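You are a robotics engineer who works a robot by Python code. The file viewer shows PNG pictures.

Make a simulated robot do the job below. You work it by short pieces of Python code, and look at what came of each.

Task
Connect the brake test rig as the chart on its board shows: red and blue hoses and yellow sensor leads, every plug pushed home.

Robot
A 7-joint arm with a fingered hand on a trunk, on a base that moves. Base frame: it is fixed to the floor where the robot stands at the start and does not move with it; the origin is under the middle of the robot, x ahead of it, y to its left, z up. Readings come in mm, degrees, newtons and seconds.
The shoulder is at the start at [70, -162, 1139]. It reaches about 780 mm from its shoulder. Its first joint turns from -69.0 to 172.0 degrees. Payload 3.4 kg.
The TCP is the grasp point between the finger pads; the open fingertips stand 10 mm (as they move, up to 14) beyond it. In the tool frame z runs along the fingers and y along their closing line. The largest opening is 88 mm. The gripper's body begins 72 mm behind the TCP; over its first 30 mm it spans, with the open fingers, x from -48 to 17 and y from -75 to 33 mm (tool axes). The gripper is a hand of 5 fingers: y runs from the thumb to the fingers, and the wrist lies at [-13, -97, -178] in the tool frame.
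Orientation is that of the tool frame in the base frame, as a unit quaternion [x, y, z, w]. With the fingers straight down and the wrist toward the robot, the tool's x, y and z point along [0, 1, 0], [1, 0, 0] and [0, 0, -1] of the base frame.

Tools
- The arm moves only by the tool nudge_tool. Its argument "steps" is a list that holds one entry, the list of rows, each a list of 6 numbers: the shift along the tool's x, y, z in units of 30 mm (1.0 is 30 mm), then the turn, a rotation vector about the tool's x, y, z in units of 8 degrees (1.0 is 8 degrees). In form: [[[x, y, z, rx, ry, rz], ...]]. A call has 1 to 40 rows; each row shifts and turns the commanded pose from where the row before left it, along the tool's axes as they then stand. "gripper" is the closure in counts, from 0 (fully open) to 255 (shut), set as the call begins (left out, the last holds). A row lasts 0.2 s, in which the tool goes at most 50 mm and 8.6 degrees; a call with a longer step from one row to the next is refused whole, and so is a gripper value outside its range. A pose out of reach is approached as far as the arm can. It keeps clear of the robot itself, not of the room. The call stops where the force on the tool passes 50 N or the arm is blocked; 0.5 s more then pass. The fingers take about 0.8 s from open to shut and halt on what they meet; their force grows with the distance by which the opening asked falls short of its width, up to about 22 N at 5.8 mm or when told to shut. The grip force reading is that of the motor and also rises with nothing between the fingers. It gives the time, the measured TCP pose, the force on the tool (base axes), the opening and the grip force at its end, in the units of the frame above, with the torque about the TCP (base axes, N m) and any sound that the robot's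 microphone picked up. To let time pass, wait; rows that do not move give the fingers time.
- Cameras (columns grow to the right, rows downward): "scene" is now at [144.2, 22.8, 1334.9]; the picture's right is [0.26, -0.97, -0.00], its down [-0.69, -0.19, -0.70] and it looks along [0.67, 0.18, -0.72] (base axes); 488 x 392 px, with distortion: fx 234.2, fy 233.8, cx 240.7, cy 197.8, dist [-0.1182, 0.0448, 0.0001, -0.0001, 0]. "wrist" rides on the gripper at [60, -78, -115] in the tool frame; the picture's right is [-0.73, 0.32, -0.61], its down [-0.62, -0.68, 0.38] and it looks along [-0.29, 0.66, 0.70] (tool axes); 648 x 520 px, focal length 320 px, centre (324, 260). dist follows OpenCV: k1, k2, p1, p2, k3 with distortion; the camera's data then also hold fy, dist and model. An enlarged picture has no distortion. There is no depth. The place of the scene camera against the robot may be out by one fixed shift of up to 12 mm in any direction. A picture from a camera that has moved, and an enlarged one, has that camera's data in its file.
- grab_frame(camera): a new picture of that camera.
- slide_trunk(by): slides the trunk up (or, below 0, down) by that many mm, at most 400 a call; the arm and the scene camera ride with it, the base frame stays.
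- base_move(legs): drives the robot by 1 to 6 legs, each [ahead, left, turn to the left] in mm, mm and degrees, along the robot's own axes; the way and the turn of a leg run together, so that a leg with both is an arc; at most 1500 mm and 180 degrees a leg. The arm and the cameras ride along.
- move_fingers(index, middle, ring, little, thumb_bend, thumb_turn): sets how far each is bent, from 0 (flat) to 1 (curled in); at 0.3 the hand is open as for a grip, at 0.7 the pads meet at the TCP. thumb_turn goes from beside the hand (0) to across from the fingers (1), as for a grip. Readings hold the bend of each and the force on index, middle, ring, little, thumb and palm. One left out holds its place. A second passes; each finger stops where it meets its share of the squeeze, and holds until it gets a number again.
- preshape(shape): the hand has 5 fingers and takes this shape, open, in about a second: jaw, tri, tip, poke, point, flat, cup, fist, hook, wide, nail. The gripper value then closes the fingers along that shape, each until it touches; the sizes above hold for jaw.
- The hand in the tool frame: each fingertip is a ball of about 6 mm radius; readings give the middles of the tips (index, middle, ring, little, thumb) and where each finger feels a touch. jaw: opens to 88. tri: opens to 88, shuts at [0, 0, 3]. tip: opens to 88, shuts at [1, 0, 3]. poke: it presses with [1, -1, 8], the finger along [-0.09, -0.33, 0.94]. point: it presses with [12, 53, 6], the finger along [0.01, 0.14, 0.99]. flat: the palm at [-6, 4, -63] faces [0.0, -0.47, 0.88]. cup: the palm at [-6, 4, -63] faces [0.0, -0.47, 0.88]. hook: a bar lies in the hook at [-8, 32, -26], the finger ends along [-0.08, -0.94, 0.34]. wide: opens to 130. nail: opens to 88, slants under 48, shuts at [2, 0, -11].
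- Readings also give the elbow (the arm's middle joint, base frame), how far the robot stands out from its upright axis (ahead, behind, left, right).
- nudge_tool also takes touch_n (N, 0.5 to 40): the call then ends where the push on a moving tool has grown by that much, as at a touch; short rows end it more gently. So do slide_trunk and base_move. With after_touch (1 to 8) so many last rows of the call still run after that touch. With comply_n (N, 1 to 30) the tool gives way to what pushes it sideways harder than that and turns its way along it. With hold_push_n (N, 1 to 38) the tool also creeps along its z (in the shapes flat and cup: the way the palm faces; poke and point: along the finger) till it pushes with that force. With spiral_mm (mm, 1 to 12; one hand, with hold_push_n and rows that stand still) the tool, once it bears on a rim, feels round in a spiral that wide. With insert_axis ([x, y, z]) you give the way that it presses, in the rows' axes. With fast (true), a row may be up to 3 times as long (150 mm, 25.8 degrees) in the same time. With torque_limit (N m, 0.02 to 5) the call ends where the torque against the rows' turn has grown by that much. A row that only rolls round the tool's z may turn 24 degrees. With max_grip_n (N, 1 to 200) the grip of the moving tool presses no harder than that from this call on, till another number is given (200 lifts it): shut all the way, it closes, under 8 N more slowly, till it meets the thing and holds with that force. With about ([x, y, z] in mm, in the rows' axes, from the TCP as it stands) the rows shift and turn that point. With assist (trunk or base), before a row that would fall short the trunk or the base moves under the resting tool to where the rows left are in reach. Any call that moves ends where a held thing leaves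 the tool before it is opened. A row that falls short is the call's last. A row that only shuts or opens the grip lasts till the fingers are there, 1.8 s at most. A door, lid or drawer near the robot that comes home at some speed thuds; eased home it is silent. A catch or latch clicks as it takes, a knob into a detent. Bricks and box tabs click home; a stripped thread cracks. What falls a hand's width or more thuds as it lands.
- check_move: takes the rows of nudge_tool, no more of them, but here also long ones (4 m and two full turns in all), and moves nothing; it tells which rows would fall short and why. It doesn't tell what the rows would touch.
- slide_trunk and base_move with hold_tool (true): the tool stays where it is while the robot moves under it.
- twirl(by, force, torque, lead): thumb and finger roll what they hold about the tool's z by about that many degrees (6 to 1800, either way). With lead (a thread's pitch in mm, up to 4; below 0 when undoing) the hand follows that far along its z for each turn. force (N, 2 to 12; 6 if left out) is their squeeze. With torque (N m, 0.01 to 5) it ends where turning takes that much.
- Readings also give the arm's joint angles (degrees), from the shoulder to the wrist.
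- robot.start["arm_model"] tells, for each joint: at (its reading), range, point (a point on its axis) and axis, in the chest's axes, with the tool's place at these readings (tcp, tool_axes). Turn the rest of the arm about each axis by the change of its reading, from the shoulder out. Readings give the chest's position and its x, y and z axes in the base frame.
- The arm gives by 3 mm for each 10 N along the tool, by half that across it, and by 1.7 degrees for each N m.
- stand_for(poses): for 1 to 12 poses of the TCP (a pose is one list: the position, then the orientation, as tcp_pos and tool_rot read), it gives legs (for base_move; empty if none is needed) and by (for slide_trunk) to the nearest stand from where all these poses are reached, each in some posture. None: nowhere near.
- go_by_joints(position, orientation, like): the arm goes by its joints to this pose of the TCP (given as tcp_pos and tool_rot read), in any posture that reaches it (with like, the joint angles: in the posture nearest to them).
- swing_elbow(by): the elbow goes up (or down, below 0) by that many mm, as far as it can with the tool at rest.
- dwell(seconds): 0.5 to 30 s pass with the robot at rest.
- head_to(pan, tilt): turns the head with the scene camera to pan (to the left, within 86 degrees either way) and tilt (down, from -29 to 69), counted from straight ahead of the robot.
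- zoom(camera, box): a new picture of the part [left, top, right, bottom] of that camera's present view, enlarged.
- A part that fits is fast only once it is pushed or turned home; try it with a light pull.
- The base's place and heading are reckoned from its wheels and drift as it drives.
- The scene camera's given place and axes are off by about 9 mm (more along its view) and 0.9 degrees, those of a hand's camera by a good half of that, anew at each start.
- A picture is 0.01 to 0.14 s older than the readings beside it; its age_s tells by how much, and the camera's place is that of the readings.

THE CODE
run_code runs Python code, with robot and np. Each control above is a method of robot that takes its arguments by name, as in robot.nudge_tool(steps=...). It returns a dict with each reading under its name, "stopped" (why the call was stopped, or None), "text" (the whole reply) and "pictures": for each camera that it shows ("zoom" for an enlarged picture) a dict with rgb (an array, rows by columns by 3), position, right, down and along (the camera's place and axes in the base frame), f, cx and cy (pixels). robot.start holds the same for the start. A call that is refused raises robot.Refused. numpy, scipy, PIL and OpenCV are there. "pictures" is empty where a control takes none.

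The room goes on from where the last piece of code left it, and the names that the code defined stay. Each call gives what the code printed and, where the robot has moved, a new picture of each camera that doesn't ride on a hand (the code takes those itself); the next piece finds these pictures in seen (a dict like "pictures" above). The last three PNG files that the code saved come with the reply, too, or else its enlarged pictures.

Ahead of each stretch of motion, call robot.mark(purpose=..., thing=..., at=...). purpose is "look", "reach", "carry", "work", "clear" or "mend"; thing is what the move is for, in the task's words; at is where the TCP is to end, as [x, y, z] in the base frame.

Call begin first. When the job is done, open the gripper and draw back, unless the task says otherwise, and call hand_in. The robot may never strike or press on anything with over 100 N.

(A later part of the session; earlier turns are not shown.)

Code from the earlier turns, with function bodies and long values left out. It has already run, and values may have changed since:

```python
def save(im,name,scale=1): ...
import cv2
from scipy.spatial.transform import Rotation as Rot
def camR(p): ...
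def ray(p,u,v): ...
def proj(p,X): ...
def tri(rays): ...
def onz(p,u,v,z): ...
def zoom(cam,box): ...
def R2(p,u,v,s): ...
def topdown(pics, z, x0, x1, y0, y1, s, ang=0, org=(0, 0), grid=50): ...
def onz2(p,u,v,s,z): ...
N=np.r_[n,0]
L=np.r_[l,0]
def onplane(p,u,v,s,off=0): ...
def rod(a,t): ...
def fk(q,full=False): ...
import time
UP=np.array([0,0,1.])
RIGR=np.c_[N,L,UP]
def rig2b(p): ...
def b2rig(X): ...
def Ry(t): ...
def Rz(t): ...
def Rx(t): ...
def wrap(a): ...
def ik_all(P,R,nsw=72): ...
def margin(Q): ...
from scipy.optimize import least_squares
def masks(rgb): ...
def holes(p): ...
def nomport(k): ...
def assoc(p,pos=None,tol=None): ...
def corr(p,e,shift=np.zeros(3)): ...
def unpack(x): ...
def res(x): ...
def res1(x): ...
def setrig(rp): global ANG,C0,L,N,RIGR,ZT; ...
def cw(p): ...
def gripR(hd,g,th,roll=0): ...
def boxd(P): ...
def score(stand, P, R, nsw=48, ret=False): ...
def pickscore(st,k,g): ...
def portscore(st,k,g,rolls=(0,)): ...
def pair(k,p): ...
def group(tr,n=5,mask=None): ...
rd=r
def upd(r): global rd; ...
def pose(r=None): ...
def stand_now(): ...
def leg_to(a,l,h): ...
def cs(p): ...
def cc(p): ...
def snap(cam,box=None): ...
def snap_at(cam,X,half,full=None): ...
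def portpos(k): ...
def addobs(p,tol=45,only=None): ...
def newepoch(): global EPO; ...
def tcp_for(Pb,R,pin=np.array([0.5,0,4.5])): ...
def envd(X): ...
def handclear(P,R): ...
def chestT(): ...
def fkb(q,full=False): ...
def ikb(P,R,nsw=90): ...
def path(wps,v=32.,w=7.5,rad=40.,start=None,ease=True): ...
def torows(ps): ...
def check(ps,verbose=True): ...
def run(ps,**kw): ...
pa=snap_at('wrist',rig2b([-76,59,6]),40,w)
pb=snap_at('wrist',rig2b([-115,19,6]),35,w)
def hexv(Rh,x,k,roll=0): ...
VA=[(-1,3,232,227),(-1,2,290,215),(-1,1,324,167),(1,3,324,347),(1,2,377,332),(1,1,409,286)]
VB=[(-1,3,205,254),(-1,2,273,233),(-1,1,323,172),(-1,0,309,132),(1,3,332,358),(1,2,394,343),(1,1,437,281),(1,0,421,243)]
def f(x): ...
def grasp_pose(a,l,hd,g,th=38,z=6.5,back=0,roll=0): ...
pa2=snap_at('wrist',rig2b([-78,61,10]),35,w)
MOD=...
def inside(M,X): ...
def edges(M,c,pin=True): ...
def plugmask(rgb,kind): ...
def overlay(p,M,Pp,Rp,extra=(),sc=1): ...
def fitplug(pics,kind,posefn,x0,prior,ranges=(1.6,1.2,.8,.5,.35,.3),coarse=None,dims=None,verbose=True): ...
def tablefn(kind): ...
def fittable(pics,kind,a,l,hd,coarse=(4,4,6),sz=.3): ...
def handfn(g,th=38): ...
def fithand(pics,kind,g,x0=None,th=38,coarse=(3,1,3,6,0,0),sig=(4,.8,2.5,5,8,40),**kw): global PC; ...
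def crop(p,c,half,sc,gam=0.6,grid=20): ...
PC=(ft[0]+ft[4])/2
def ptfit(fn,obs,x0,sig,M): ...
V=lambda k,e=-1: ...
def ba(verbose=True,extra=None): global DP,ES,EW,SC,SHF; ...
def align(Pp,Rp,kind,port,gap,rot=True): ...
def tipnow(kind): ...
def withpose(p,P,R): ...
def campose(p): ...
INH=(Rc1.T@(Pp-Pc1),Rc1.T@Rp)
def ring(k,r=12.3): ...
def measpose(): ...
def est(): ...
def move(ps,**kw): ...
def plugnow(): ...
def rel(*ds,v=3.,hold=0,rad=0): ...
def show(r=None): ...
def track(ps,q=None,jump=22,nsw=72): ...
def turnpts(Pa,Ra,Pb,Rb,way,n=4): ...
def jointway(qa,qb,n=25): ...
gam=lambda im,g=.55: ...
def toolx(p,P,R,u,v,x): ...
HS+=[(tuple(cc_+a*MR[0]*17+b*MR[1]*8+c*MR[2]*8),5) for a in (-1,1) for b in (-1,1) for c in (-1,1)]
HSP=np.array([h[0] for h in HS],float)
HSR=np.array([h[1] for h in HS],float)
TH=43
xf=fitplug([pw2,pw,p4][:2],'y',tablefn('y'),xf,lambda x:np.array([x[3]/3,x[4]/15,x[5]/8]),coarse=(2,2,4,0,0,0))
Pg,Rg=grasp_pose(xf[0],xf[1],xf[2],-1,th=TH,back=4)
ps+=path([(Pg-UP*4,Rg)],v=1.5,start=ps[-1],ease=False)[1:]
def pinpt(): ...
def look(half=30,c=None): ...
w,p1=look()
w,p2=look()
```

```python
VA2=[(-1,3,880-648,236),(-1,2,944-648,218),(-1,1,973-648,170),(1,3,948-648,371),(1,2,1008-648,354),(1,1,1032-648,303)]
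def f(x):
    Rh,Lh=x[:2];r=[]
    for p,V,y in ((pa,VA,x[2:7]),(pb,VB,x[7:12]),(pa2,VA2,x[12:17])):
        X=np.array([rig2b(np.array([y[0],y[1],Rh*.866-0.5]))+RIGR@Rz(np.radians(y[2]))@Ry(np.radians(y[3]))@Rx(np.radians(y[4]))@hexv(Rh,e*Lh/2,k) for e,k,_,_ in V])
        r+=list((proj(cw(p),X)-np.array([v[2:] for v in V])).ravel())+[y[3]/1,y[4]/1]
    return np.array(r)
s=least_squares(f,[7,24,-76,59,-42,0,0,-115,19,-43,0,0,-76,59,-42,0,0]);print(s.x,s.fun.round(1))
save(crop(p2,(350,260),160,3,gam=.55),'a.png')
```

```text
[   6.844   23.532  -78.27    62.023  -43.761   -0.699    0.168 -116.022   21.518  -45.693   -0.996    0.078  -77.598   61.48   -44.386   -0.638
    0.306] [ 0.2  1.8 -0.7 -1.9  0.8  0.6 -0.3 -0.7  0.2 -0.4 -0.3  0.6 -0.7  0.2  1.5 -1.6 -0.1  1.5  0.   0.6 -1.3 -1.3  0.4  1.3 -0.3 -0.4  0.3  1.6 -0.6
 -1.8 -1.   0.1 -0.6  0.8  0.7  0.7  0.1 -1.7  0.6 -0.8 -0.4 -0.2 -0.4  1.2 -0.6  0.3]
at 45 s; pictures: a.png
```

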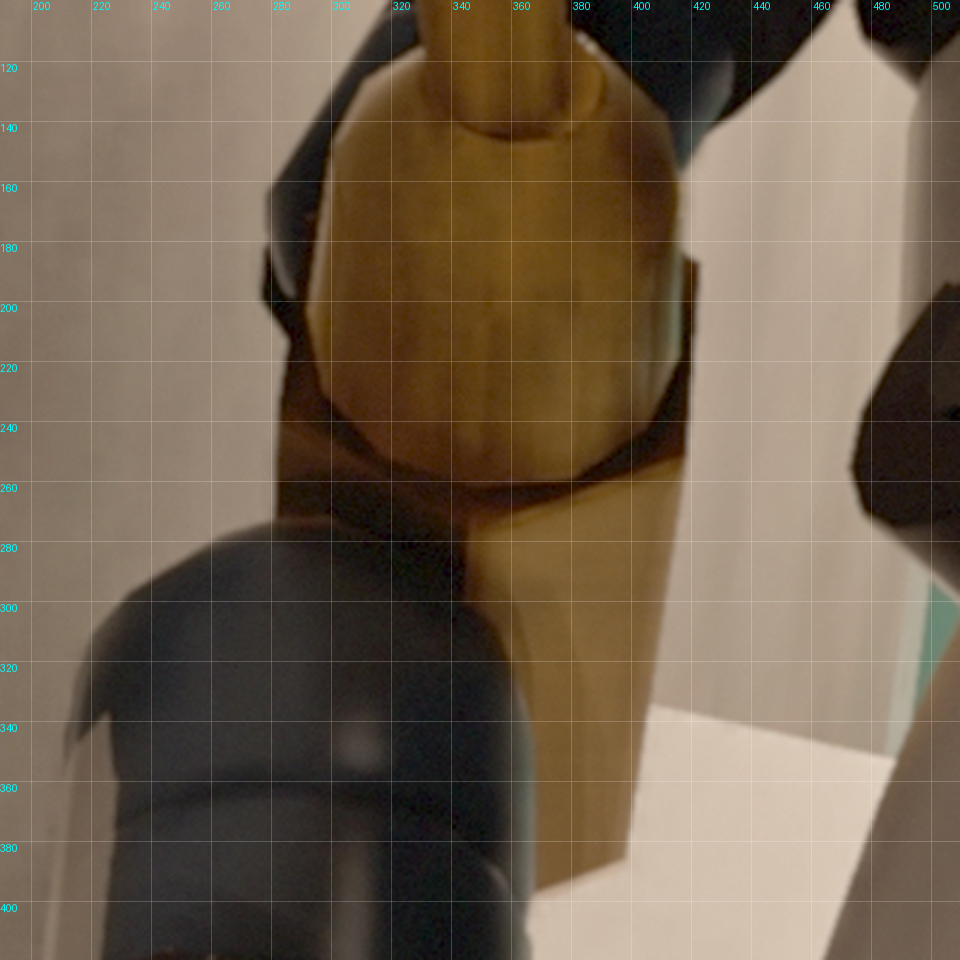

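```python
MOD['y'].update(Rh=6.87,Lh=23.7); M=MOD['y']; V=lambda k,e=-1: hexv(M['Rh'],e*M['Lh']/2,k)
def hfn(g,th):
    global PC
    ft=np.array(rd['fingertips']); PC=(ft[0]+ft[4])/2; return handfn(g,th)(*est())
fn=hfn(-1,TH)
obs=[(p2,'pt',V(3),(283,238),.3),(p2,'pt',V(2),(345,275),.15),(p2,'pt',V(1),(418,252),.12),(p2,'pt',V(0),(423,187),.15),(p2,'pt',V(1,1),(398,386),.12),(p2,'pt',np.array([-23,0,0]),(361,122),.4),(p2,'ln',V(3),(281.5,270),.15)]
x=ptfit(fn,obs,[4,0,0,0,8,25],(6,1,3,10,15,40),M)
x2=fitplug([p2],'y',fn,x,lambda x:np.array(x)/np.array((6,1,3,10,15,40))*2,ranges=(.6,.4,.3,.3))
def sethand(fn,x):
    global INH
    Pp,Rp=fn(x); P,R=est(); INH=(R.T@(Pp-P),R.T@Rp); print('plug axis',(Rp[:,0]@RIGR).round(3),'centre',b2rig(Pp).round(1),'in tool',INH[0].round(1))
sethand(fn,x); im0=overlay(p2,M,*plugnow())
def align(kind,port,gap,roll=0,dz=0):
    P,R=est(); Pp,Rp=plugnow(); ax=Rp[:,0]
    hd=np.arctan2(ax@L,ax@N); D=rod(UP,-hd); a2=D@ax; D=rod(L,np.arctan2(a2@UP,a2@N))@D; D=rod(N,np.radians(roll))@D
    tip=Pp+ax*(MOD[kind]['Lh']/2+MOD[kind]['pl']); return portpos(port)-N*gap+UP*dz+D@(P-tip),D@R
Pt,Rt=align('y','AS',22); print((envd(b2rig(Pt+N*32+HSP@Rt.T))-HSR).round())
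save(im0,'a.png')
```

```text
[ 3.82  0.52  1.79  0.1   7.38 49.44  0.    0.  ] +- [0.86 0.53 0.21 0.47 0.35 0.87 2.   2.  ] cost 5.6
[-0.5 -1.3  0.2  0.6  0.1 -0.8  0.3 -0.2  0.   0.4 -0.2  2.2  0.6  0.6  0.5  0.6  0.   0.5  1.2  0.   0. ]
fit [ 3.19  0.17  2.18  2.04  7.85 54.1 ] inliers 27 of 89
plug axis [ 0.796  0.591 -0.13 ] centre [-34.9 367.7  21.9] in tool [-1.5 -1.5 -9.6]
[98. 65. 34. 27. 24. 36. 14. 32. 50. 13. 25. 13. 14.  8. 10.  7.  9. 59. 56. 63. 60. 92. 88. 95. 92.]
at 45 s; pictures: a.png
```

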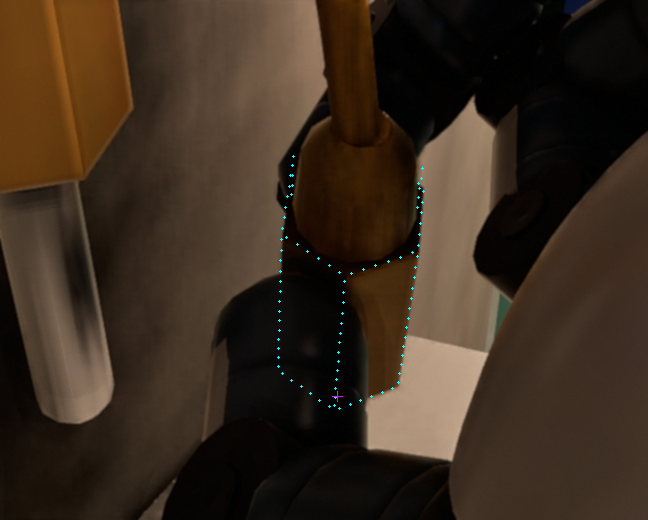

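```python
robot.mark(purpose='carry',thing='yellow plug to RUEDA A S',at=(Pt+N*32).tolist())
P,R=est(); ps=path([(P+UP*22-N*12,R),(Pt,Rt)],v=15,w=6,start=est())
if check(ps): move(ps)
print(rd['fingertips'])
def measure_hand(kind,g,th,x0=None,half=30,coarse=None,ranges=(1.0,.7,.5,.35,.3)):
    w,z=look(half); fn=hfn(g,th); P,R=est()
    if x0 is None:
        R0=gripR(0,g,th).T; e=Rot.from_matrix(R0.T@INH[1]).as_euler('ZYX',degrees=True); x0=np.r_[R0.T@(INH[0]-PC),e]
    xr=np.array(x0); sig=np.array((3,1,2,4,6,15))
    x=fitplug([z],kind,fn,x0,lambda x:np.r_[(x-xr)/sig*2,x[1]/0.7*2],ranges=ranges,coarse=coarse); print('was',np.round(x0,2))
    return w,z,fn,x
w,p1,fn,x1=measure_hand('y',-1,TH); print(addobs(w,15))
save(np.hstack([w['rgb'],gam(overlay(p1,M,*fn(x1),extra=[portpos('AS')]),.7)]),'a.png')
```

```text
10 rows; hand clearance 14.0 | every row is in reach
meas-plan [0.4 0.5 0.5] 0.33 t 47.7 tcp(rig) [-36.8 353.6  50.7] F(rig) [ 0.   0.7 -0.3] w 0.0 gf 5.2 ff [0.1, 0.6, 0.1, 0.0, 0.0, 0.0] q [22, 62, -30, 92, 33, -31, -27]
   > touch: [-, [-5.7, 1.9, -26.4], -, -, -]
[[3.7, 2.1, -11.3], [-7.0, -1.7, -48.4], [-21.2, -3.9, -54.7], [-30.9, -5.2, -59.4], [2.0, -6.4, -12.2]]
fit [ 4.72  0.15  1.96  0.09  7.91 48.21] inliers 1 of 89
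was [ 4.59  0.67  1.41  0.1   7.38 49.44]
[]
at 48 s; pictures: scene, a.png
```

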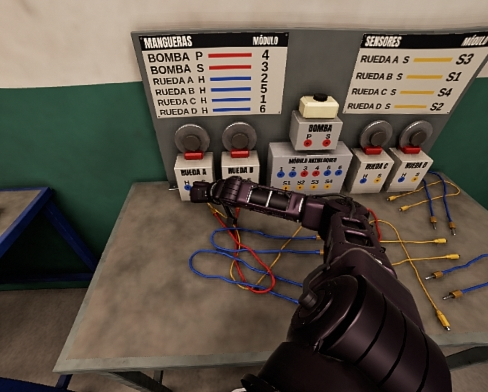

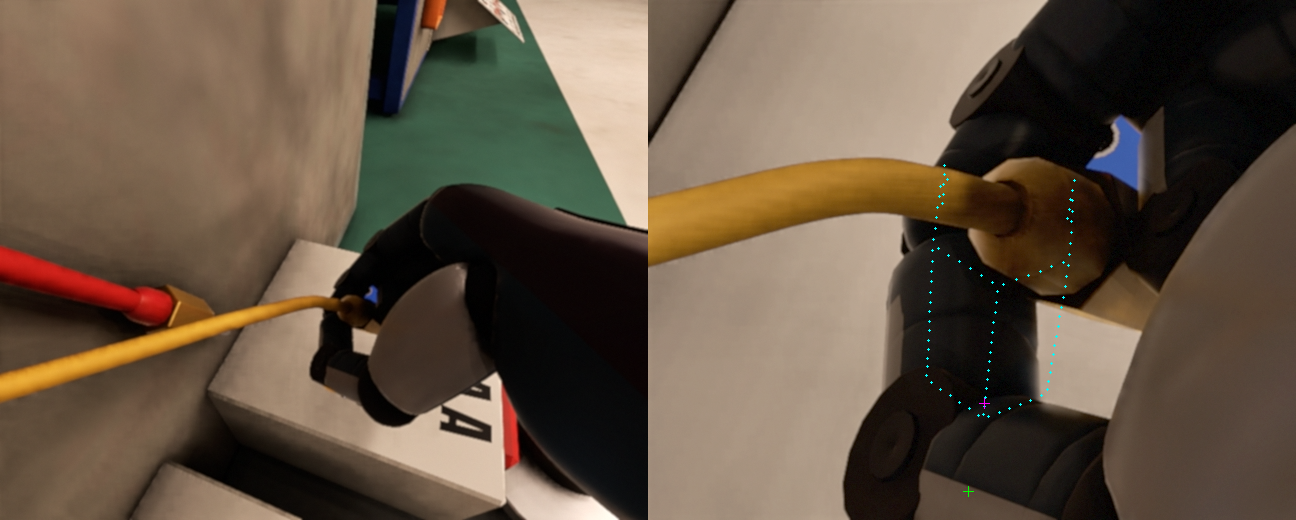

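```python
Pg,Rg=grasp_pose(-75,385,25,-1,th=36,z=11)
robot.mark(purpose='mend',thing='yellow plug, set down to grip anew',at=Pg.tolist())
P,R=est(); ps=path([(Pg+UP*25,Rg),(Pg,Rg)],v=12,w=4,start=est())
if check(ps): move(ps,touch_n=4)
w,p1=look(); im0=w['rgb']
move(rel((0,0,0),(0,0,0.01),hold=1),gripper=165); 
w,p1=look(); save(np.hstack([im0,w['rgb']]),'a.png')
```

```text
11 rows; hand clearance 8.4 | every row is in reach
meas-plan [-2.4 -0.4 -1.6] 0.42 t 51.2 tcp(rig) [-70.4 388.6   1.9] F(rig) [-0.1 -0.5 -0.6] w 0.0 gf 5.4 ff [0.1, 0.6, 0.0, 0.0, 0.1, 0.0] q [38, 60, -49, 73, 102, -35, -94]
   > touch: [-, [-6.6, 4.3, -24.9], -, -, -]
meas-plan [-0.1  0.6  0.3] 0.13 t 52.4 tcp(rig) [-69.7 388.3   2.8] F(rig) [-0.2  0.1 -0.6] w 32.1 gf 0.1 ff [0.1, 0.0, 0.1, 0.0, 0.0, 0.1] q [38, 60, -49, 73, 102, -35, -94]
   mean F(rig) [ 0.2  0.2 -0.1]
at 52 s; pictures: scene, a.png
```

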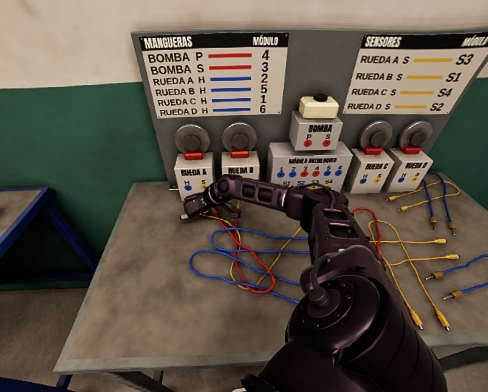

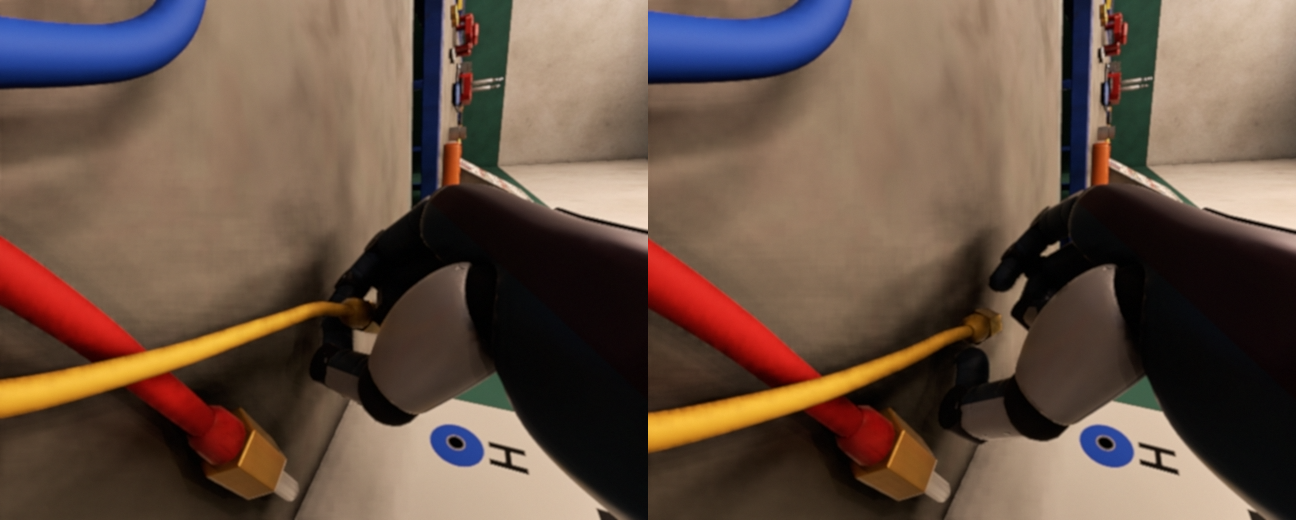

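```python
move(rel((-6,-4,50),v=20))
upd(robot.preshape(shape='tip'))
w=withpose(snap('wrist'),*est()); full=snap('scene'); pw=withpose(snap_at('wrist',rig2b([-72,392,6]),35,w),*est()); p4=snap_at('scene',rig2b([-72,392,6]),60,full)
save(np.hstack([w['rgb'],pw['rgb']]),'a.png'); save(p4['rgb'],'b.png',1.3); print(addobs(w,15))
```

```text
meas-plan [ 0.9 -0.8 -0.6] 0.1 t 53.4 tcp(rig) [-76.  384.   51.5] F(rig) [ 0.3  0.8 -0.9] w 32.1 gf 0.1 ff [0.1, 0.0, 0.0, 0.0, 0.1, 0.0] q [41, 66, -49, 81, 98, -38, -84]
[]
at 55 s; pictures: scene, a.png, b.png
```

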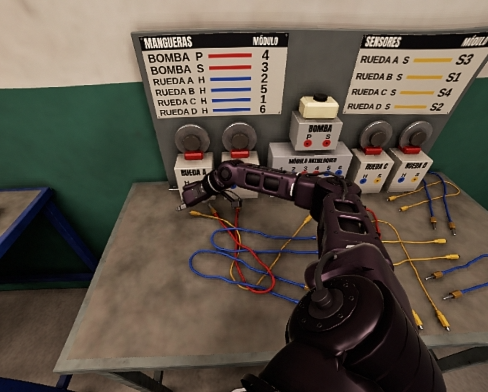

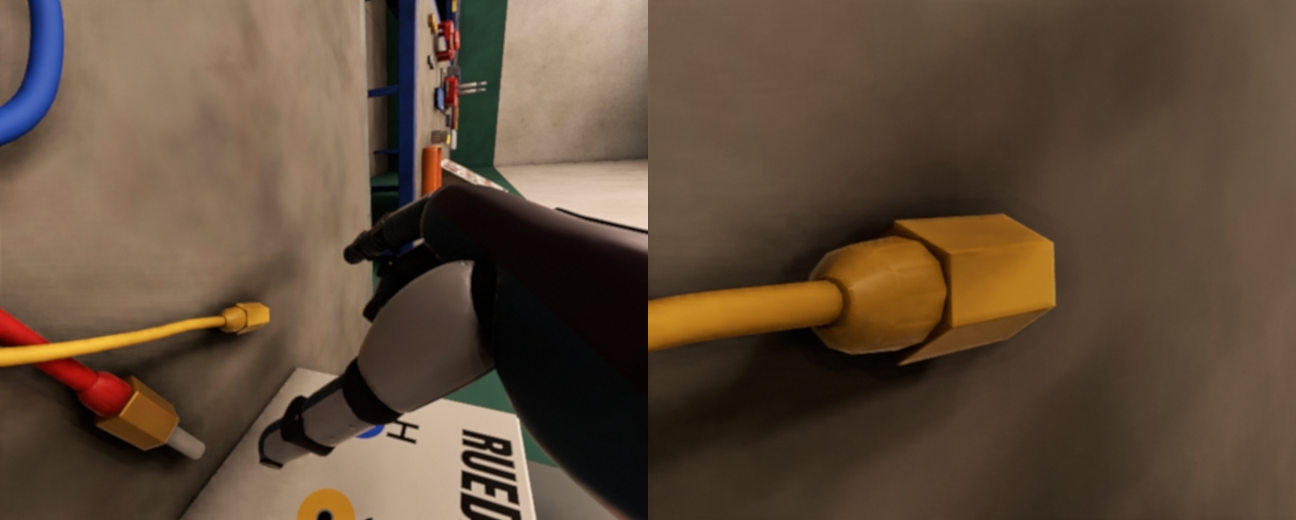

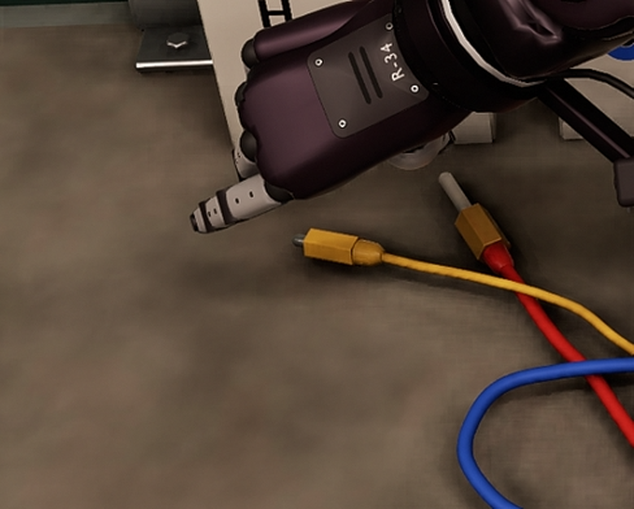

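```python
obs=[(pw,'pt',V(k,e),uv,.12) for k,e,uv in ((0,-1,(246,220)),(1,-1,(297,254)),(2,-1,(303,327)),(3,-1,(251,365)),(0,1,(356,214)),(1,1,(406,242)),(2,1,(408,306)))]
tf=tablefn('y'); fnT=lambda x:tf(np.array(x)+[-72,385,75,0,0,0])
xf=ptfit(fnT,obs,np.zeros(6),(20,20,20,2,15,10),M)+[-72,385,75,0,0,0]
xf=fitplug([pw,p4],'y',tf,xf,lambda x:np.array([x[3]/3,x[4]/15,x[5]/8]),ranges=(1,.7,.5,.3))
PIN=np.array([0.5,-0.8,2.8]); TH=30
HS[6:11]=[((2,-17,-14),7.5),((3,-25,-43),9),((6,26,-65),9),((2,18,-8),6.5),((4,27,-27),7)]
HSP=np.array([h[0] for h in HS],float);HSR=np.array([h[1] for h in HS],float)
Pg,Rg=grasp_pose(xf[0],xf[1],xf[2],1,th=TH,back=16.5); print((envd(b2rig(Pg+HSP@Rg.T))-HSR).round())
Pa,Ra=est(); Ph2=Pg+UP*25
ps=path(turnpts(Pa+UP*10,Ra,Ph2+UP*35-N*20,Rg,-1)+[(Ph2,Rg)],start=est()); b,qs=track(ps); print(b,qs[-1].round()); check(ps)
for roll in (0,15,30,45):
    Ri=RIGR@gripR(0,1,TH,roll); Pi=portpos('AS')-N*28-Ri@PIN
    ps2=path([(Pg+UP*30,Rg),(Pi-N*30,Ri),(Pi,Ri)],start=(Pg,Rg)); b2,q2=track(ps2,qs[-1]); print(roll,b2,None if q2 is None else q2[-1].round(),round(handclear(Pi,Ri)), ikb(Pi,Ri)[1].max())
```

```text
[ 0.05  1.96 -9.55  1.39 -9.63  7.39  0.    0.  ] +- [0.49 0.78 0.24 0.63 0.5  0.32 2.   2.  ] cost 10.2
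[-1.4  1.6  2.8 -0.  -0.1 -0.9 -1.8 -0.5  0.1  0.5 -0.1  0.3  0.6 -1.1  0.   0.1 -0.5  0.7 -0.6  0.7  0.   0. ]
fit [-73.02 386.03  64.94   4.33 -12.83   9.08] inliers 105 of 217
[114.  82.  48.  39.  39.  44.  14.  38.  59.  10.  27.  20.  21.  17.  19.  19.  21. 151. 139. 141. 129. 156. 144. 146. 134.]
18.2950454789862 [  87.   63. -120.   99.   28.  -60.  150.]
24 rows; hand clearance 35.1 | every row is in reach
0 -7.976310949126327 [  94.   31. -138.   54.   82.  -82.  174.] 26 16.946813154697246
15 -12.60008348748824 [  82.   47. -100.   67.   59.  -88.  176.] 26 16.367872896072186
30 -7.363148766973396 [ 65.  55. -71.  76.  51. -85. 175.] 26 18.181768372688822
45 -2.7272160511231167 [ 42.  55. -37.  81.  45. -81. 170.] 26 27.452383242591168
at 57 s; pictures: scene
```

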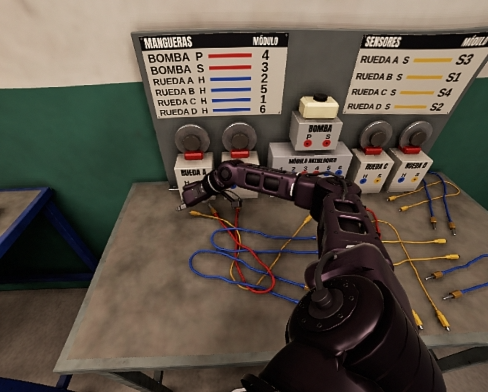

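```python
Pg,Rg=grasp_pose(xf[0],xf[1],xf[2],-1,th=TH,back=16.5); print((envd(b2rig(Pg+HSP@Rg.T))-HSR).round())
Ph2=Pg+UP*25
ps=path([(Ph2,Rg)],start=est(),v=15); b,qs=track(ps); print(b,qs[-1].round()); check(ps)
Ri=RIGR@gripR(0,-1,TH,0); Pi=portpos('AS')-N*28-Ri@PIN
ps2=path([(Pg,Rg),(Pg+UP*30,Rg),(Pi-N*30,Ri),(Pi,Ri)],start=ps[-1]); b2,q2=track(ps2,qs[-1]); print(b2,q2[-1].round(),round(handclear(Pi,Ri))); check(ps+ps2[1:])
```

```text
[ 1. 11. 47. 53. 69. 40. 13. 36. 53.  9. 24. 27. 29. 39. 41. 53. 53. 49. 54. 34. 39. 54. 60. 39. 45.]
3.3342129016898405 [  77.   50. -108.   33.  157.  -78. -153.]
8 rows; hand clearance 9.2 | every row is in reach
3.481190414829709 [ 75.  70. -94.  78.  89. -25. -45.] 13
20 rows; hand clearance 9.2 | every row is in reach
at 60 s; pictures: scene
```

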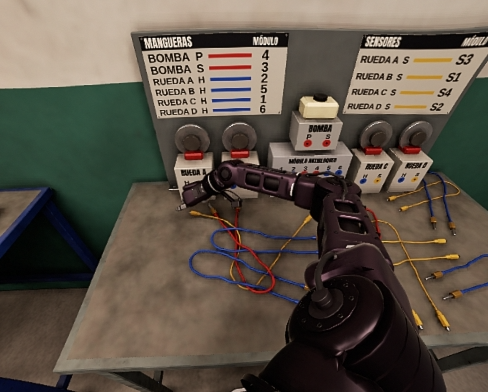

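```python
STAND=None
def chestT():
    if STAND is not None: return rig2b([STAND[0],STAND[1],STAND[3]]),RIGR@Rz(np.radians(STAND[2]))
    return np.array(rd['chest position'],float),np.array(rd['chest axes'],float).T
def trackfree(ps,nsw=36,jump=28):
    """best margin over a path, any start posture"""
    Q,m=ikb(*ps[0],nsw)
    if len(Q)==0: return -99,None
    prevQ=Q;val=m.copy();hist=[(Q,None)]
    for P,R in ps[1:]:
        Q,m=ikb(P,R,nsw)
        if len(Q)==0: return -99,None
        ok=val>-15
        if not ok.any(): return -50,None
        idx=np.nonzero(ok)[0]
        D=np.abs(Q[:,None]-prevQ[idx][None]).max(2); V=np.where(D<jump,val[idx][None]-1e-3*D,-999); j=idx[V.argmax(1)]
        val=np.minimum(V.max(1),m)+1e-3*m; hist.append((Q,j)); prevQ=Q
    i=val.argmax(); best=val[i]; qs=[]
    for Q,j in hist[::-1]:
        qs.append(Q[i]); 
        if j is not None: i=j[i]
    return best,np.array(qs[::-1])
def transfer_path(pl,port,g,roll=0,th=None,back=16.5,way=0):
    th=th or TH
    Pg,Rg=grasp_pose(pl[0],pl[1],pl[2],g,th=th,back=back); Ri=RIGR@gripR(0,g,th,roll); Pi=portpos(port)-N*28-Ri@PIN
    return path([(Pg+UP*40,Rg)]+turnpts(Pg+UP*40,Rg,Pi-N*50,Ri,way,3)+[(Pi,Ri)],start=(Pg,Rg),v=50,w=12,ease=False,rad=0)
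def best_stands(trs,stands,rolls={1:(0,30),-1:(0,-30)},n=6):
    global STAND
    paths=[[(g,r,transfer_path(pl,port,g,r)) for g in gs for r in rolls[g]] for pl,port,gs in trs]; out=[]
    for st in stands:
        STAND=st; row=[]
        for alts in paths:
            row.append(max(((trackfree(ps),g,r) for g,r,ps in alts),key=lambda t:t[0][0]))
            if row[-1][0][0]<0: break
        out.append((min(r[0][0] for r in row),st,row))
    STAND=None; out.sort(key=lambda t:-t[0])
    for m,st,row in out[:n]: print(st,round(m),[(round(b),g,r,None if q is None else q[0,4:].round().astype(int).tolist(),None if q is None else q[-1,4:].round().astype(int).tolist()) for (b,q),g,r in row])
    return out
t=time.time()
o=best_stands([(xf[:3],'AS',(1,)),((-116,21,-45.7),'S3',(1,))],[(a,l,h,z) for a in (-680,-730) for l in (226,300,380) for h in (47,60,75) for z in (260,340,420)],n=10); print(time.time()-t)
```

```text
(-730, 226, 75, 260) 29 [(29, 1, 30, [-31, -52, -54], [-101, -41, 70]), (35, 1, 0, [-125, -47, 106], [-73, -35, 24])]
(-730, 300, 75, 260) 28 [(28, 1, 30, [-31, -51, -83], [-96, -38, 54]), (34, 1, 0, [-123, -43, 100], [-84, -26, 19])]
(-730, 226, 75, 340) 27 [(27, 1, 30, [-19, -54, -43], [-82, -46, 68]), (30, 1, 30, [-67, 50, 13], [-97, -36, 28])]
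(-730, 300, 60, 420) 26 [(26, 1, 30, [-8, -52, -44], [-70, -44, 65]), (28, 1, 0, [-104, -53, 119], [-47, -43, 60])]
(-730, 300, 60, 260) 26 [(26, 1, 30, [-30, -53, -64], [-95, -43, 63]), (35, 1, 0, [-122, -46, 102], [-71, -37, 23])]
(-730, 380, 60, 260) 25 [(25, 1, 30, [-34, -56, -81], [-90, -42, 47]), (38, 1, 0, [-121, -43, 97], [-79, -33, 24])]
(-730, 300, 60, 340) 24 [(24, 1, 30, [-19, -56, -54], [-83, -40, 60]), (31, 1, 0, [-116, -46, 109], [-56, -43, 37])]
(-680, 226, 75, 420) 24 [(24, 1, 30, [-4, -54, -26], [-62, -48, 64]), (24, 1, 0, [-90, -57, 110], [-36, -53, 56])]
(-730, 380, 47, 260) 22 [(22, 1, 30, [-33, -55, -69], [-95, -41, 57]), (35, 1, 30, [-128, -43, 104], [-122, -46, 45])]
(-680, 300, 75, 340) 22 [(22, 1, 30, [-9, -53, -139], [68, -23, -145]), (27, 1, 0, [-31, 20, -9], [-41, -17, -35])]
3.795987129211426
at 60 s; pictures: none, as the robot has not moved
```

```python
Pg,Rg=grasp_pose(xf[0]-16.5*np.cos(np.radians(xf[2])),xf[1]-16.5*np.sin(np.radians(xf[2])),xf[2]-5,-1,th=TH,z=10)
robot.mark(purpose='mend',thing='yellow plug, grip anew by the boot',at=Pg.tolist())
ps=path([(Pg+UP*20,Rg)],start=est(),v=15)
if check(ps): move(ps,gripper=178)
print(rd['fingertips'])
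w,pw2=look(30,rig2b([xf[0],xf[1],14])); print(addobs(w,15))
xf2=fitplug([pw2],'y',tf,xf,lambda x:np.array([(x[3]-2)/2,x[4]/15,x[5]/8]),coarse=(2,2,3,0,0,0))
xf3=fitplug([pw2,pw],'y',tf,xf2,lambda x:np.array([(x[3]-2)/2,x[4]/15,x[5]/8]))
save(np.hstack([w['rgb'],overlay(pw2,M,*tf(xf2))]),'a.png')
```

```text
7 rows; hand clearance 19.2 | every row is in reach
meas-plan [0.9 0.5 0.6] 0.33 t 62.1 tcp(rig) [-80.1 370.3  32.8] F(rig) [-0.8 -0.3 -0.1] w 24.6 gf 0.0 ff [0.1, 0.0, 0.0, 0.0, 0.0, 0.1] q [57, 51, -53, 41, 116, -80, -137]
[[-0.1, 19.0, 3.0], [-7.9, -2.7, -39.0], [-20.8, -6.2, -46.7], [-31.3, -7.1, -52.0], [-0.5, -19.5, 2.9]]
[]
fit [-71.88 384.62  65.48   2.1   -9.25   8.48] inliers 34 of 107
fit [-71.51 387.77  65.12   0.76  -8.43   7.64] inliers 115 of 215
at 62 s; pictures: scene, a.png
```

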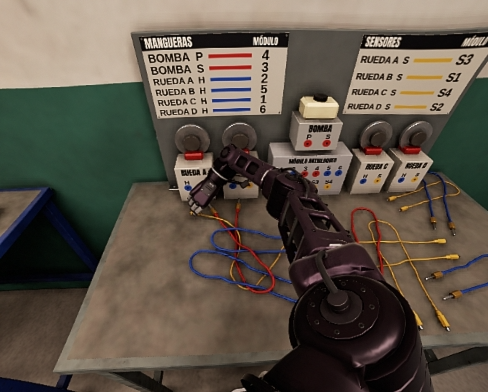

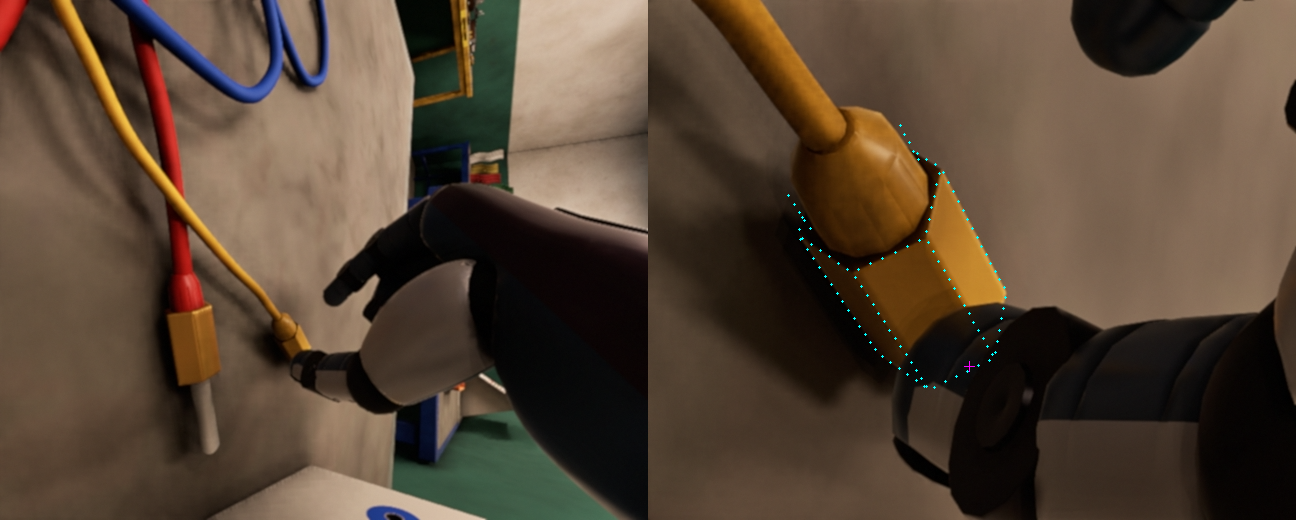

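```python
Pp,Rp=tf(xf3); B=Pp-Rp[:,0]*16.5; print(b2rig(B))
Rg=RIGR@gripR(62,-1,TH); Pg=B-Rg@PIN
ps=path([(Pg,Rg)],start=est(),v=7)
if check(ps): move(ps,touch_n=3)
w,p0=look(); print('pinch',b2rig(pinpt()))
move(rel((0,0,0.01),hold=3),gripper=255,max_grip_n=16); print('pinch',b2rig(pinpt()),rd['fingertips'])
w,p1=look(); save(np.hstack([gam(p0['rgb'],.7),gam(p1['rgb'],.7)]),'a.png')
```

```text
[-78.393 372.935   8.904]
6 rows; hand clearance 5.3 | every row is in reach
meas-plan [-0.2 -0.9  1.7] 0.18 t 64.4 tcp(rig) [-79.1 370.9  13. ] F(rig) [0.2 0.2 0. ] w 24.6 gf 0.1 ff [0.0, 0.1, 0.0, 0.1, 0.0, 0.0] q [61, 48, -66, 32, 125, -80, -145]
pinch [-78.614 373.355  10.131]
meas-plan [-0.1 -0.3  0.7] 0.11 t 66.3 tcp(rig) [-79.1 370.9  13. ] F(rig) [-0.   0.6 -0.9] w 4.9 gf 16.3 ff [16.1, 0.0, 0.0, 0.0, 16.0, 0.0] q [61, 48, -66, 32, 125, -80, -145]
   mean F(rig) [-0.  -0.1  0.2]
   > touch: [[-0.2, 5.5, 2.6], -, -, -, [-0.2, -4.2, 3.1]]
pinch [-79.726 372.929  10.18 ] [[1.6, 8.7, 3.2], [-6.3, -2.7, -47.2], [-19.4, -6.1, -53.1], [-30.4, -5.0, -58.0], [-0.6, -7.6, 2.3]]
at 66 s; pictures: scene, a.png
```

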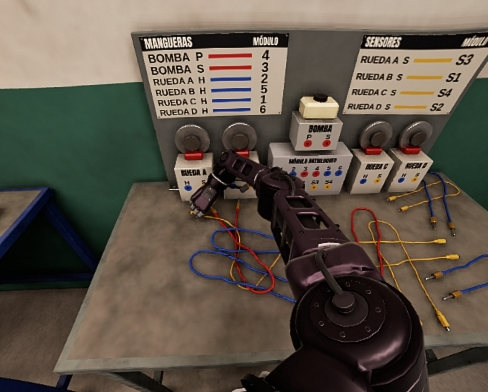

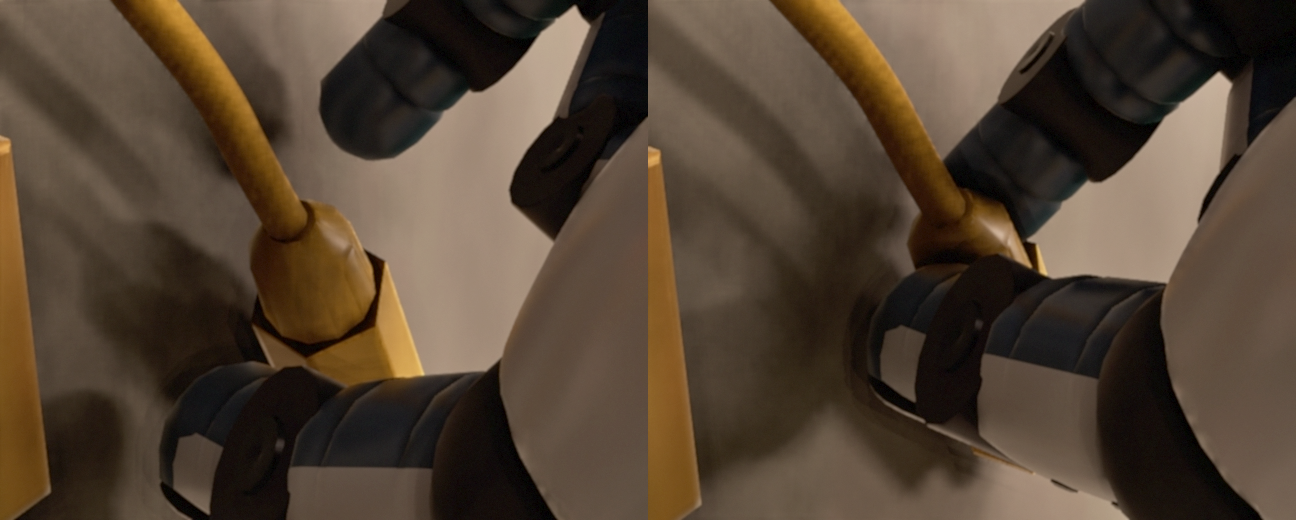

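```python
robot.mark(purpose='carry',thing='yellow plug to RUEDA A S',at=(portpos('AS')-N*28).tolist())
P,R=est(); R1=rod(UP,np.radians(-12))@R
ps=path([(P+UP*42-L*4,R1)],start=est(),v=14)
if check(ps): move(ps)
print(rd['fingertips'])
w,p1=look(); full=snap('scene'); p4=snap_at('scene',pinpt(),30,full)
save(np.hstack([gam(p1['rgb'],.7),cv2.resize(gam(p4['rgb'],.8),(648,520),interpolation=cv2.INTER_CUBIC)]),'a.png')
```

```text
6 rows; hand clearance 6.1 | every row is in reach
meas-plan [-2.3  0.5  1.4] 0.41 t 68.0 tcp(rig) [-81.7 367.6  56.4] F(rig) [-0.  -1.2  0.5] w 4.7 gf 15.9 ff [15.3, 0.0, 0.0, 0.1, 15.3, 0.1] q [58, 61, -64, 59, 124, -65, -123]
   > touch: [[0.0, 5.9, 3.6], -, -, -, [-0.3, -4.0, 2.3]]
[[1.6, 8.7, 3.2], [-6.8, -1.5, -50.0], [-20.7, -5.5, -54.9], [-30.3, -4.5, -59.8], [1.2, -8.9, 1.8]]
at 68 s; pictures: scene, a.png
```

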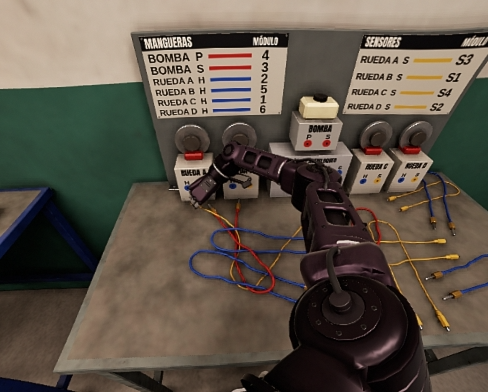

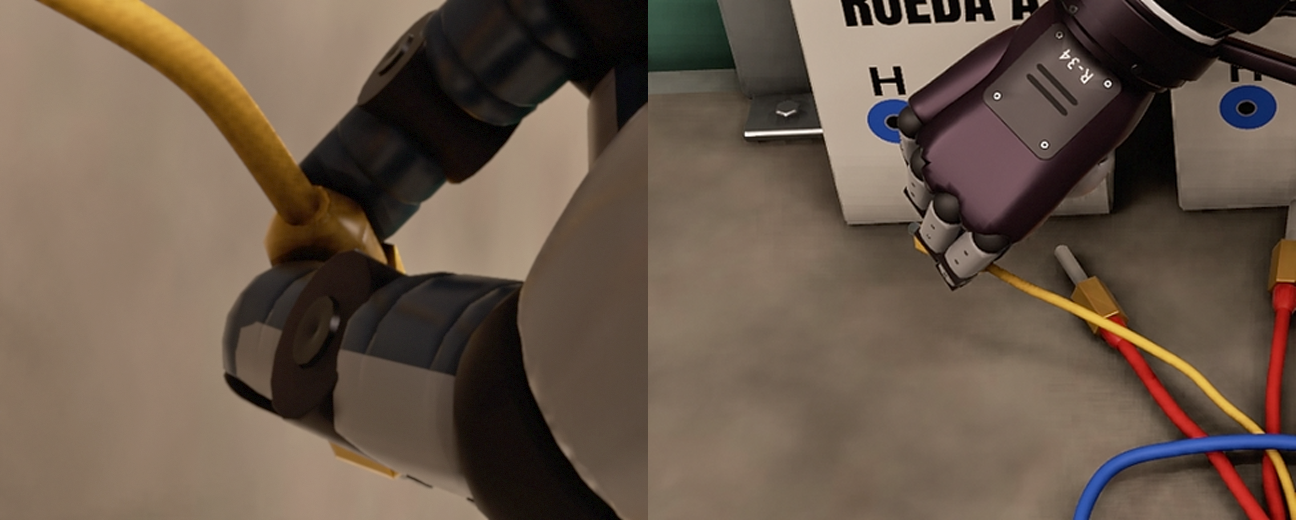

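```python
save(np.hstack([crop(p1,(335,335),165,3,gam=.6),np.pad(crop(p4,(222,195),45,11,grid=10),((0,0),(0,0),(0,0)))]),'a.png')
```

```text
at 68 s; pictures: a.png
```

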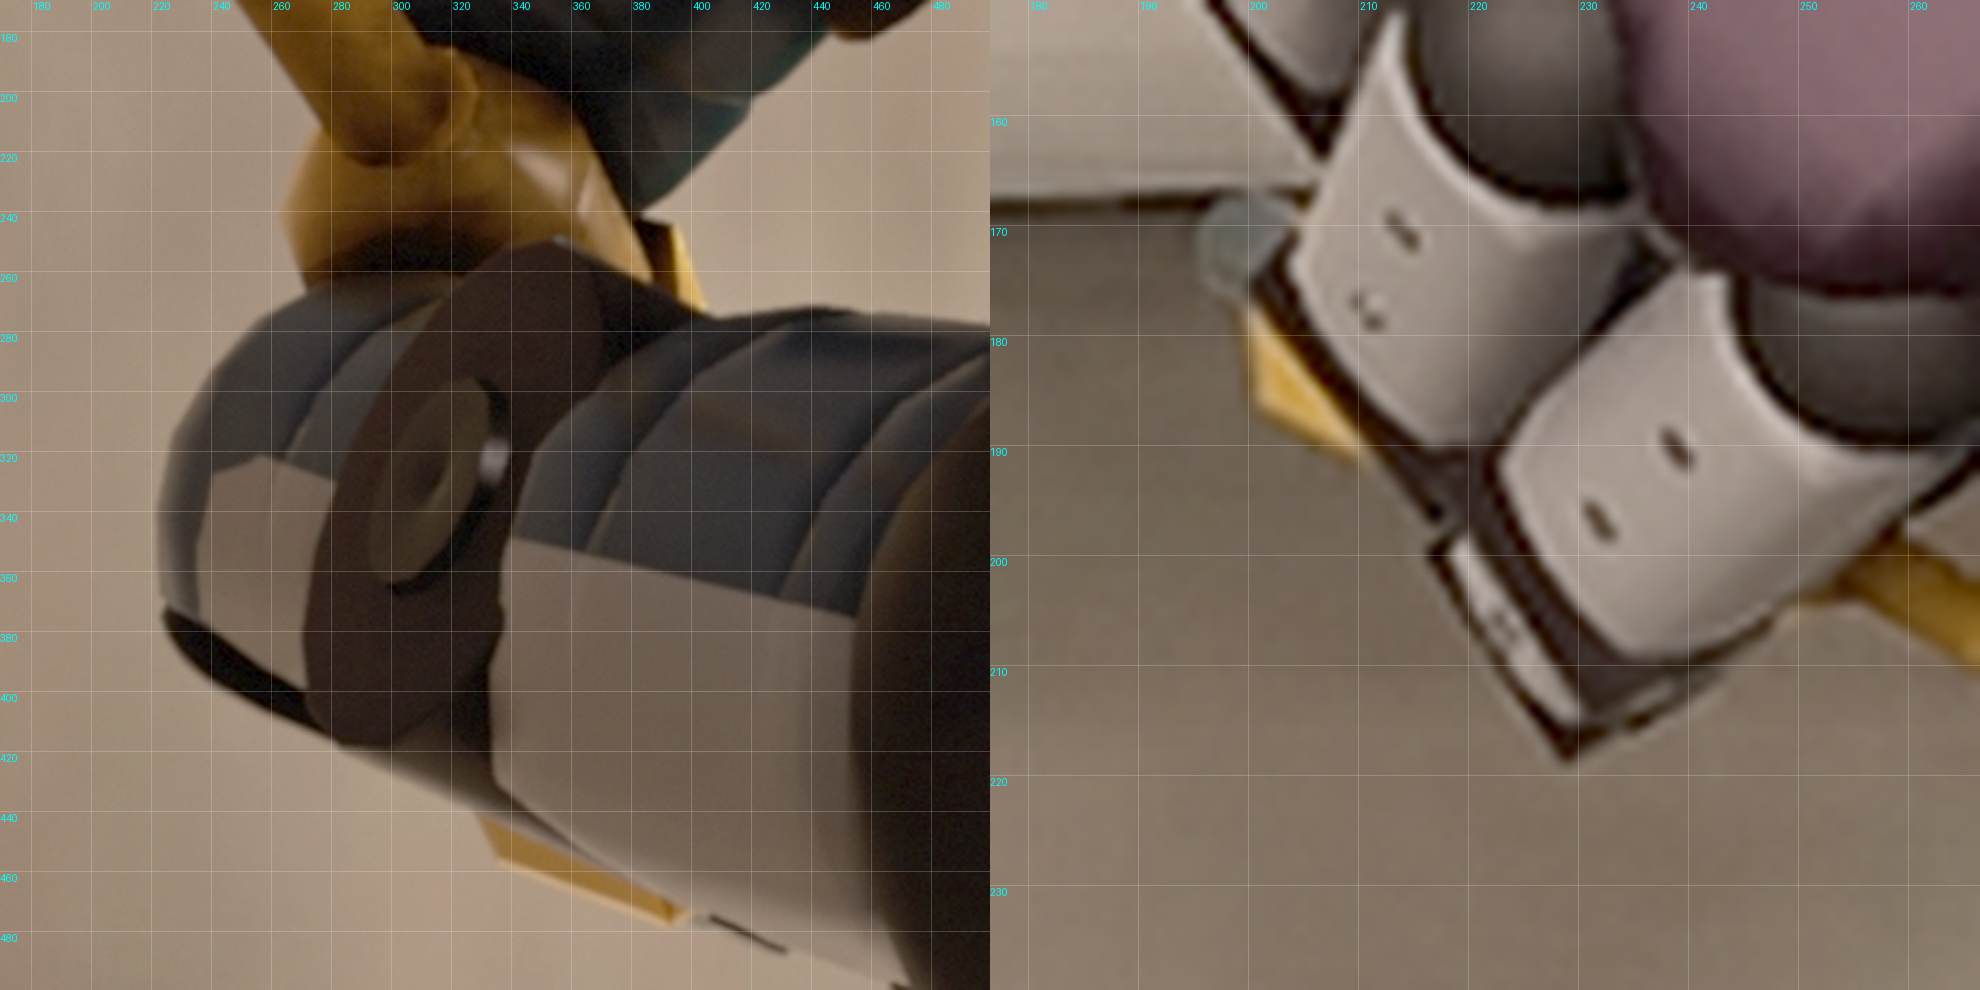

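```python
def handfn(g,th,back=16.5):
    R0=gripR(0,g,th).T
    def mk(Pt,Rt):
        def fn(x):
            Rp=Rt@R0@Rz(np.radians(x[3]))@Ry(np.radians(x[4]))@Rx(np.radians(x[5]))
            return Pt+Rt@(PC+R0@x[:3])+Rp[:,0]*back, Rp
        return fn
    return mk
fn=hfn(-1,TH); print(PC)
obs=[(p1,'pt',V(4,1),(335,457),.12),(p1,'pt',V(3,1),(394,478),.12),(p1,'pt',V(1),(393.5,244),.12),(p1,'ln',V(1),(404,272),.12),(p1,'ln',V(4),(328,442),.15),(p1,'pt',np.array([-23,0,0]),(303,203),.4)]
x=ptfit(fn,obs,[0,0,0,3,8,-9],(3,.7,2,10,10,20),M)
obs2=obs+[(p4,'pt',np.array([21.5,0,0]),(198,171),.5),(p4,'pt',V(0,1),(201,187.5),.4),(p4,'pt',np.array([-25,0,0]),(257,201.5),.8)]
x2=ptfit(fn,obs2,x,(3,.7,2,10,10,20),M)
sethand(fn,x2)
save(np.hstack([gam(overlay(p1,M,*plugnow()),.7),cv2.resize(overlay(p4,M,*plugnow(),sc=3)[450:720,530:800],(520,520))]),'a.png')
```

```text
[ 1.4 -0.1  2.5]
[ -0.76   0.2   -0.06  -0.22   4.92 -20.81   0.     0.  ] +- [0.79 0.6  0.48 0.61 0.64 1.3  2.   2.  ] cost 2.5
[ 0.3 -0.1 -0.6  0.5  0.  -0.7 -0.  -0.2  0.   1.5 -0.3  0.3 -0.  -0.   0.5 -1.   0.   0. ]
[ -0.51   0.41  -0.2   -0.42   4.9  -20.86  -0.57  -0.06] +- [0.7  0.52 0.41 0.51 0.55 1.18 0.75 0.37] cost 3.7
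[ 0.3 -0.  -0.6  0.5  0.1 -0.8 -0.  -0.2  0.1  1.4 -1.1  0.   0.7 -0.2  0.5  0.3 -0.2  0.6 -0.1 -0.   0.5 -1.  -0.3 -0. ]
plug axis [ 0.644  0.761 -0.084] centre [-71.2 380.6  51.4] in tool [-11.6   0.2  11.9]
at 68 s; pictures: a.png
```

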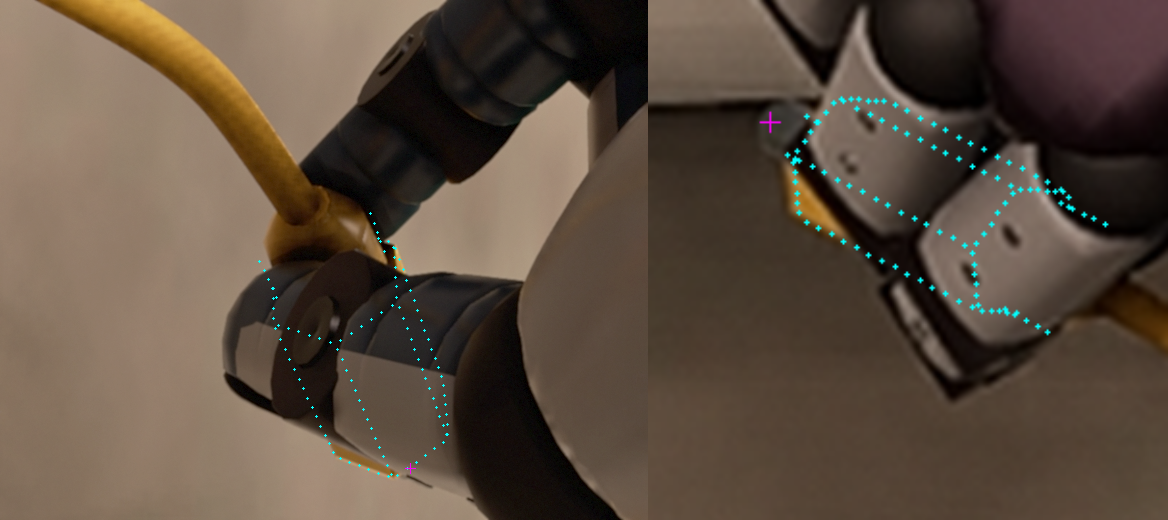

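```python
Pt,Rt=align('y','AS',18); print((envd(b2rig(Pt+N*28+HSP@Rt.T))-HSR).round())
ps=path([(Pt,Rt)],v=15,w=7,start=est())
if check(ps): move(ps)
print(rd['fingertips'])
w,p2=look(32); print(addobs(w,15)); full=snap('scene'); p4=snap_at('scene',pinpt(),30,full)
save(np.hstack([w['rgb'],gam(overlay(p2,M,*plugnow(),extra=[portpos('AS')]),.7)]),'a.png'); save(crop(p2,(335,335),165,3,gam=.6),'b.png')
```

```text
[100.  67.  37.  34.  26.  48.  30.  46.  61.  28.  40.  30.  31.  21.  23.  16.  18. 108. 102. 109. 103. 139. 133. 140. 130.]
10 rows; hand clearance 39.6 | every row is in reach
meas-plan [ 2.5 -0.3 -1.3] 0.23 t 71.2 tcp(rig) [-53.6 350.9  60.6] F(rig) [-0.5 -0.3 -0.6] w 4.7 gf 16.1 ff [14.9, 0.1, 0.0, 0.1, 15.0, 0.0] q [62, 73, -79, 90, 62, -26, -25]
   > touch: [[0.4, 5.7, 3.7], -, -, -, [0.3, -5.2, 3.5]]
[[1.0, 8.1, 3.1], [-6.8, -1.5, -50.0], [-20.7, -5.5, -54.9], [-30.3, -4.5, -59.8], [1.2, -8.9, 1.8]]
[]
at 71 s; pictures: scene, a.png, b.png
```

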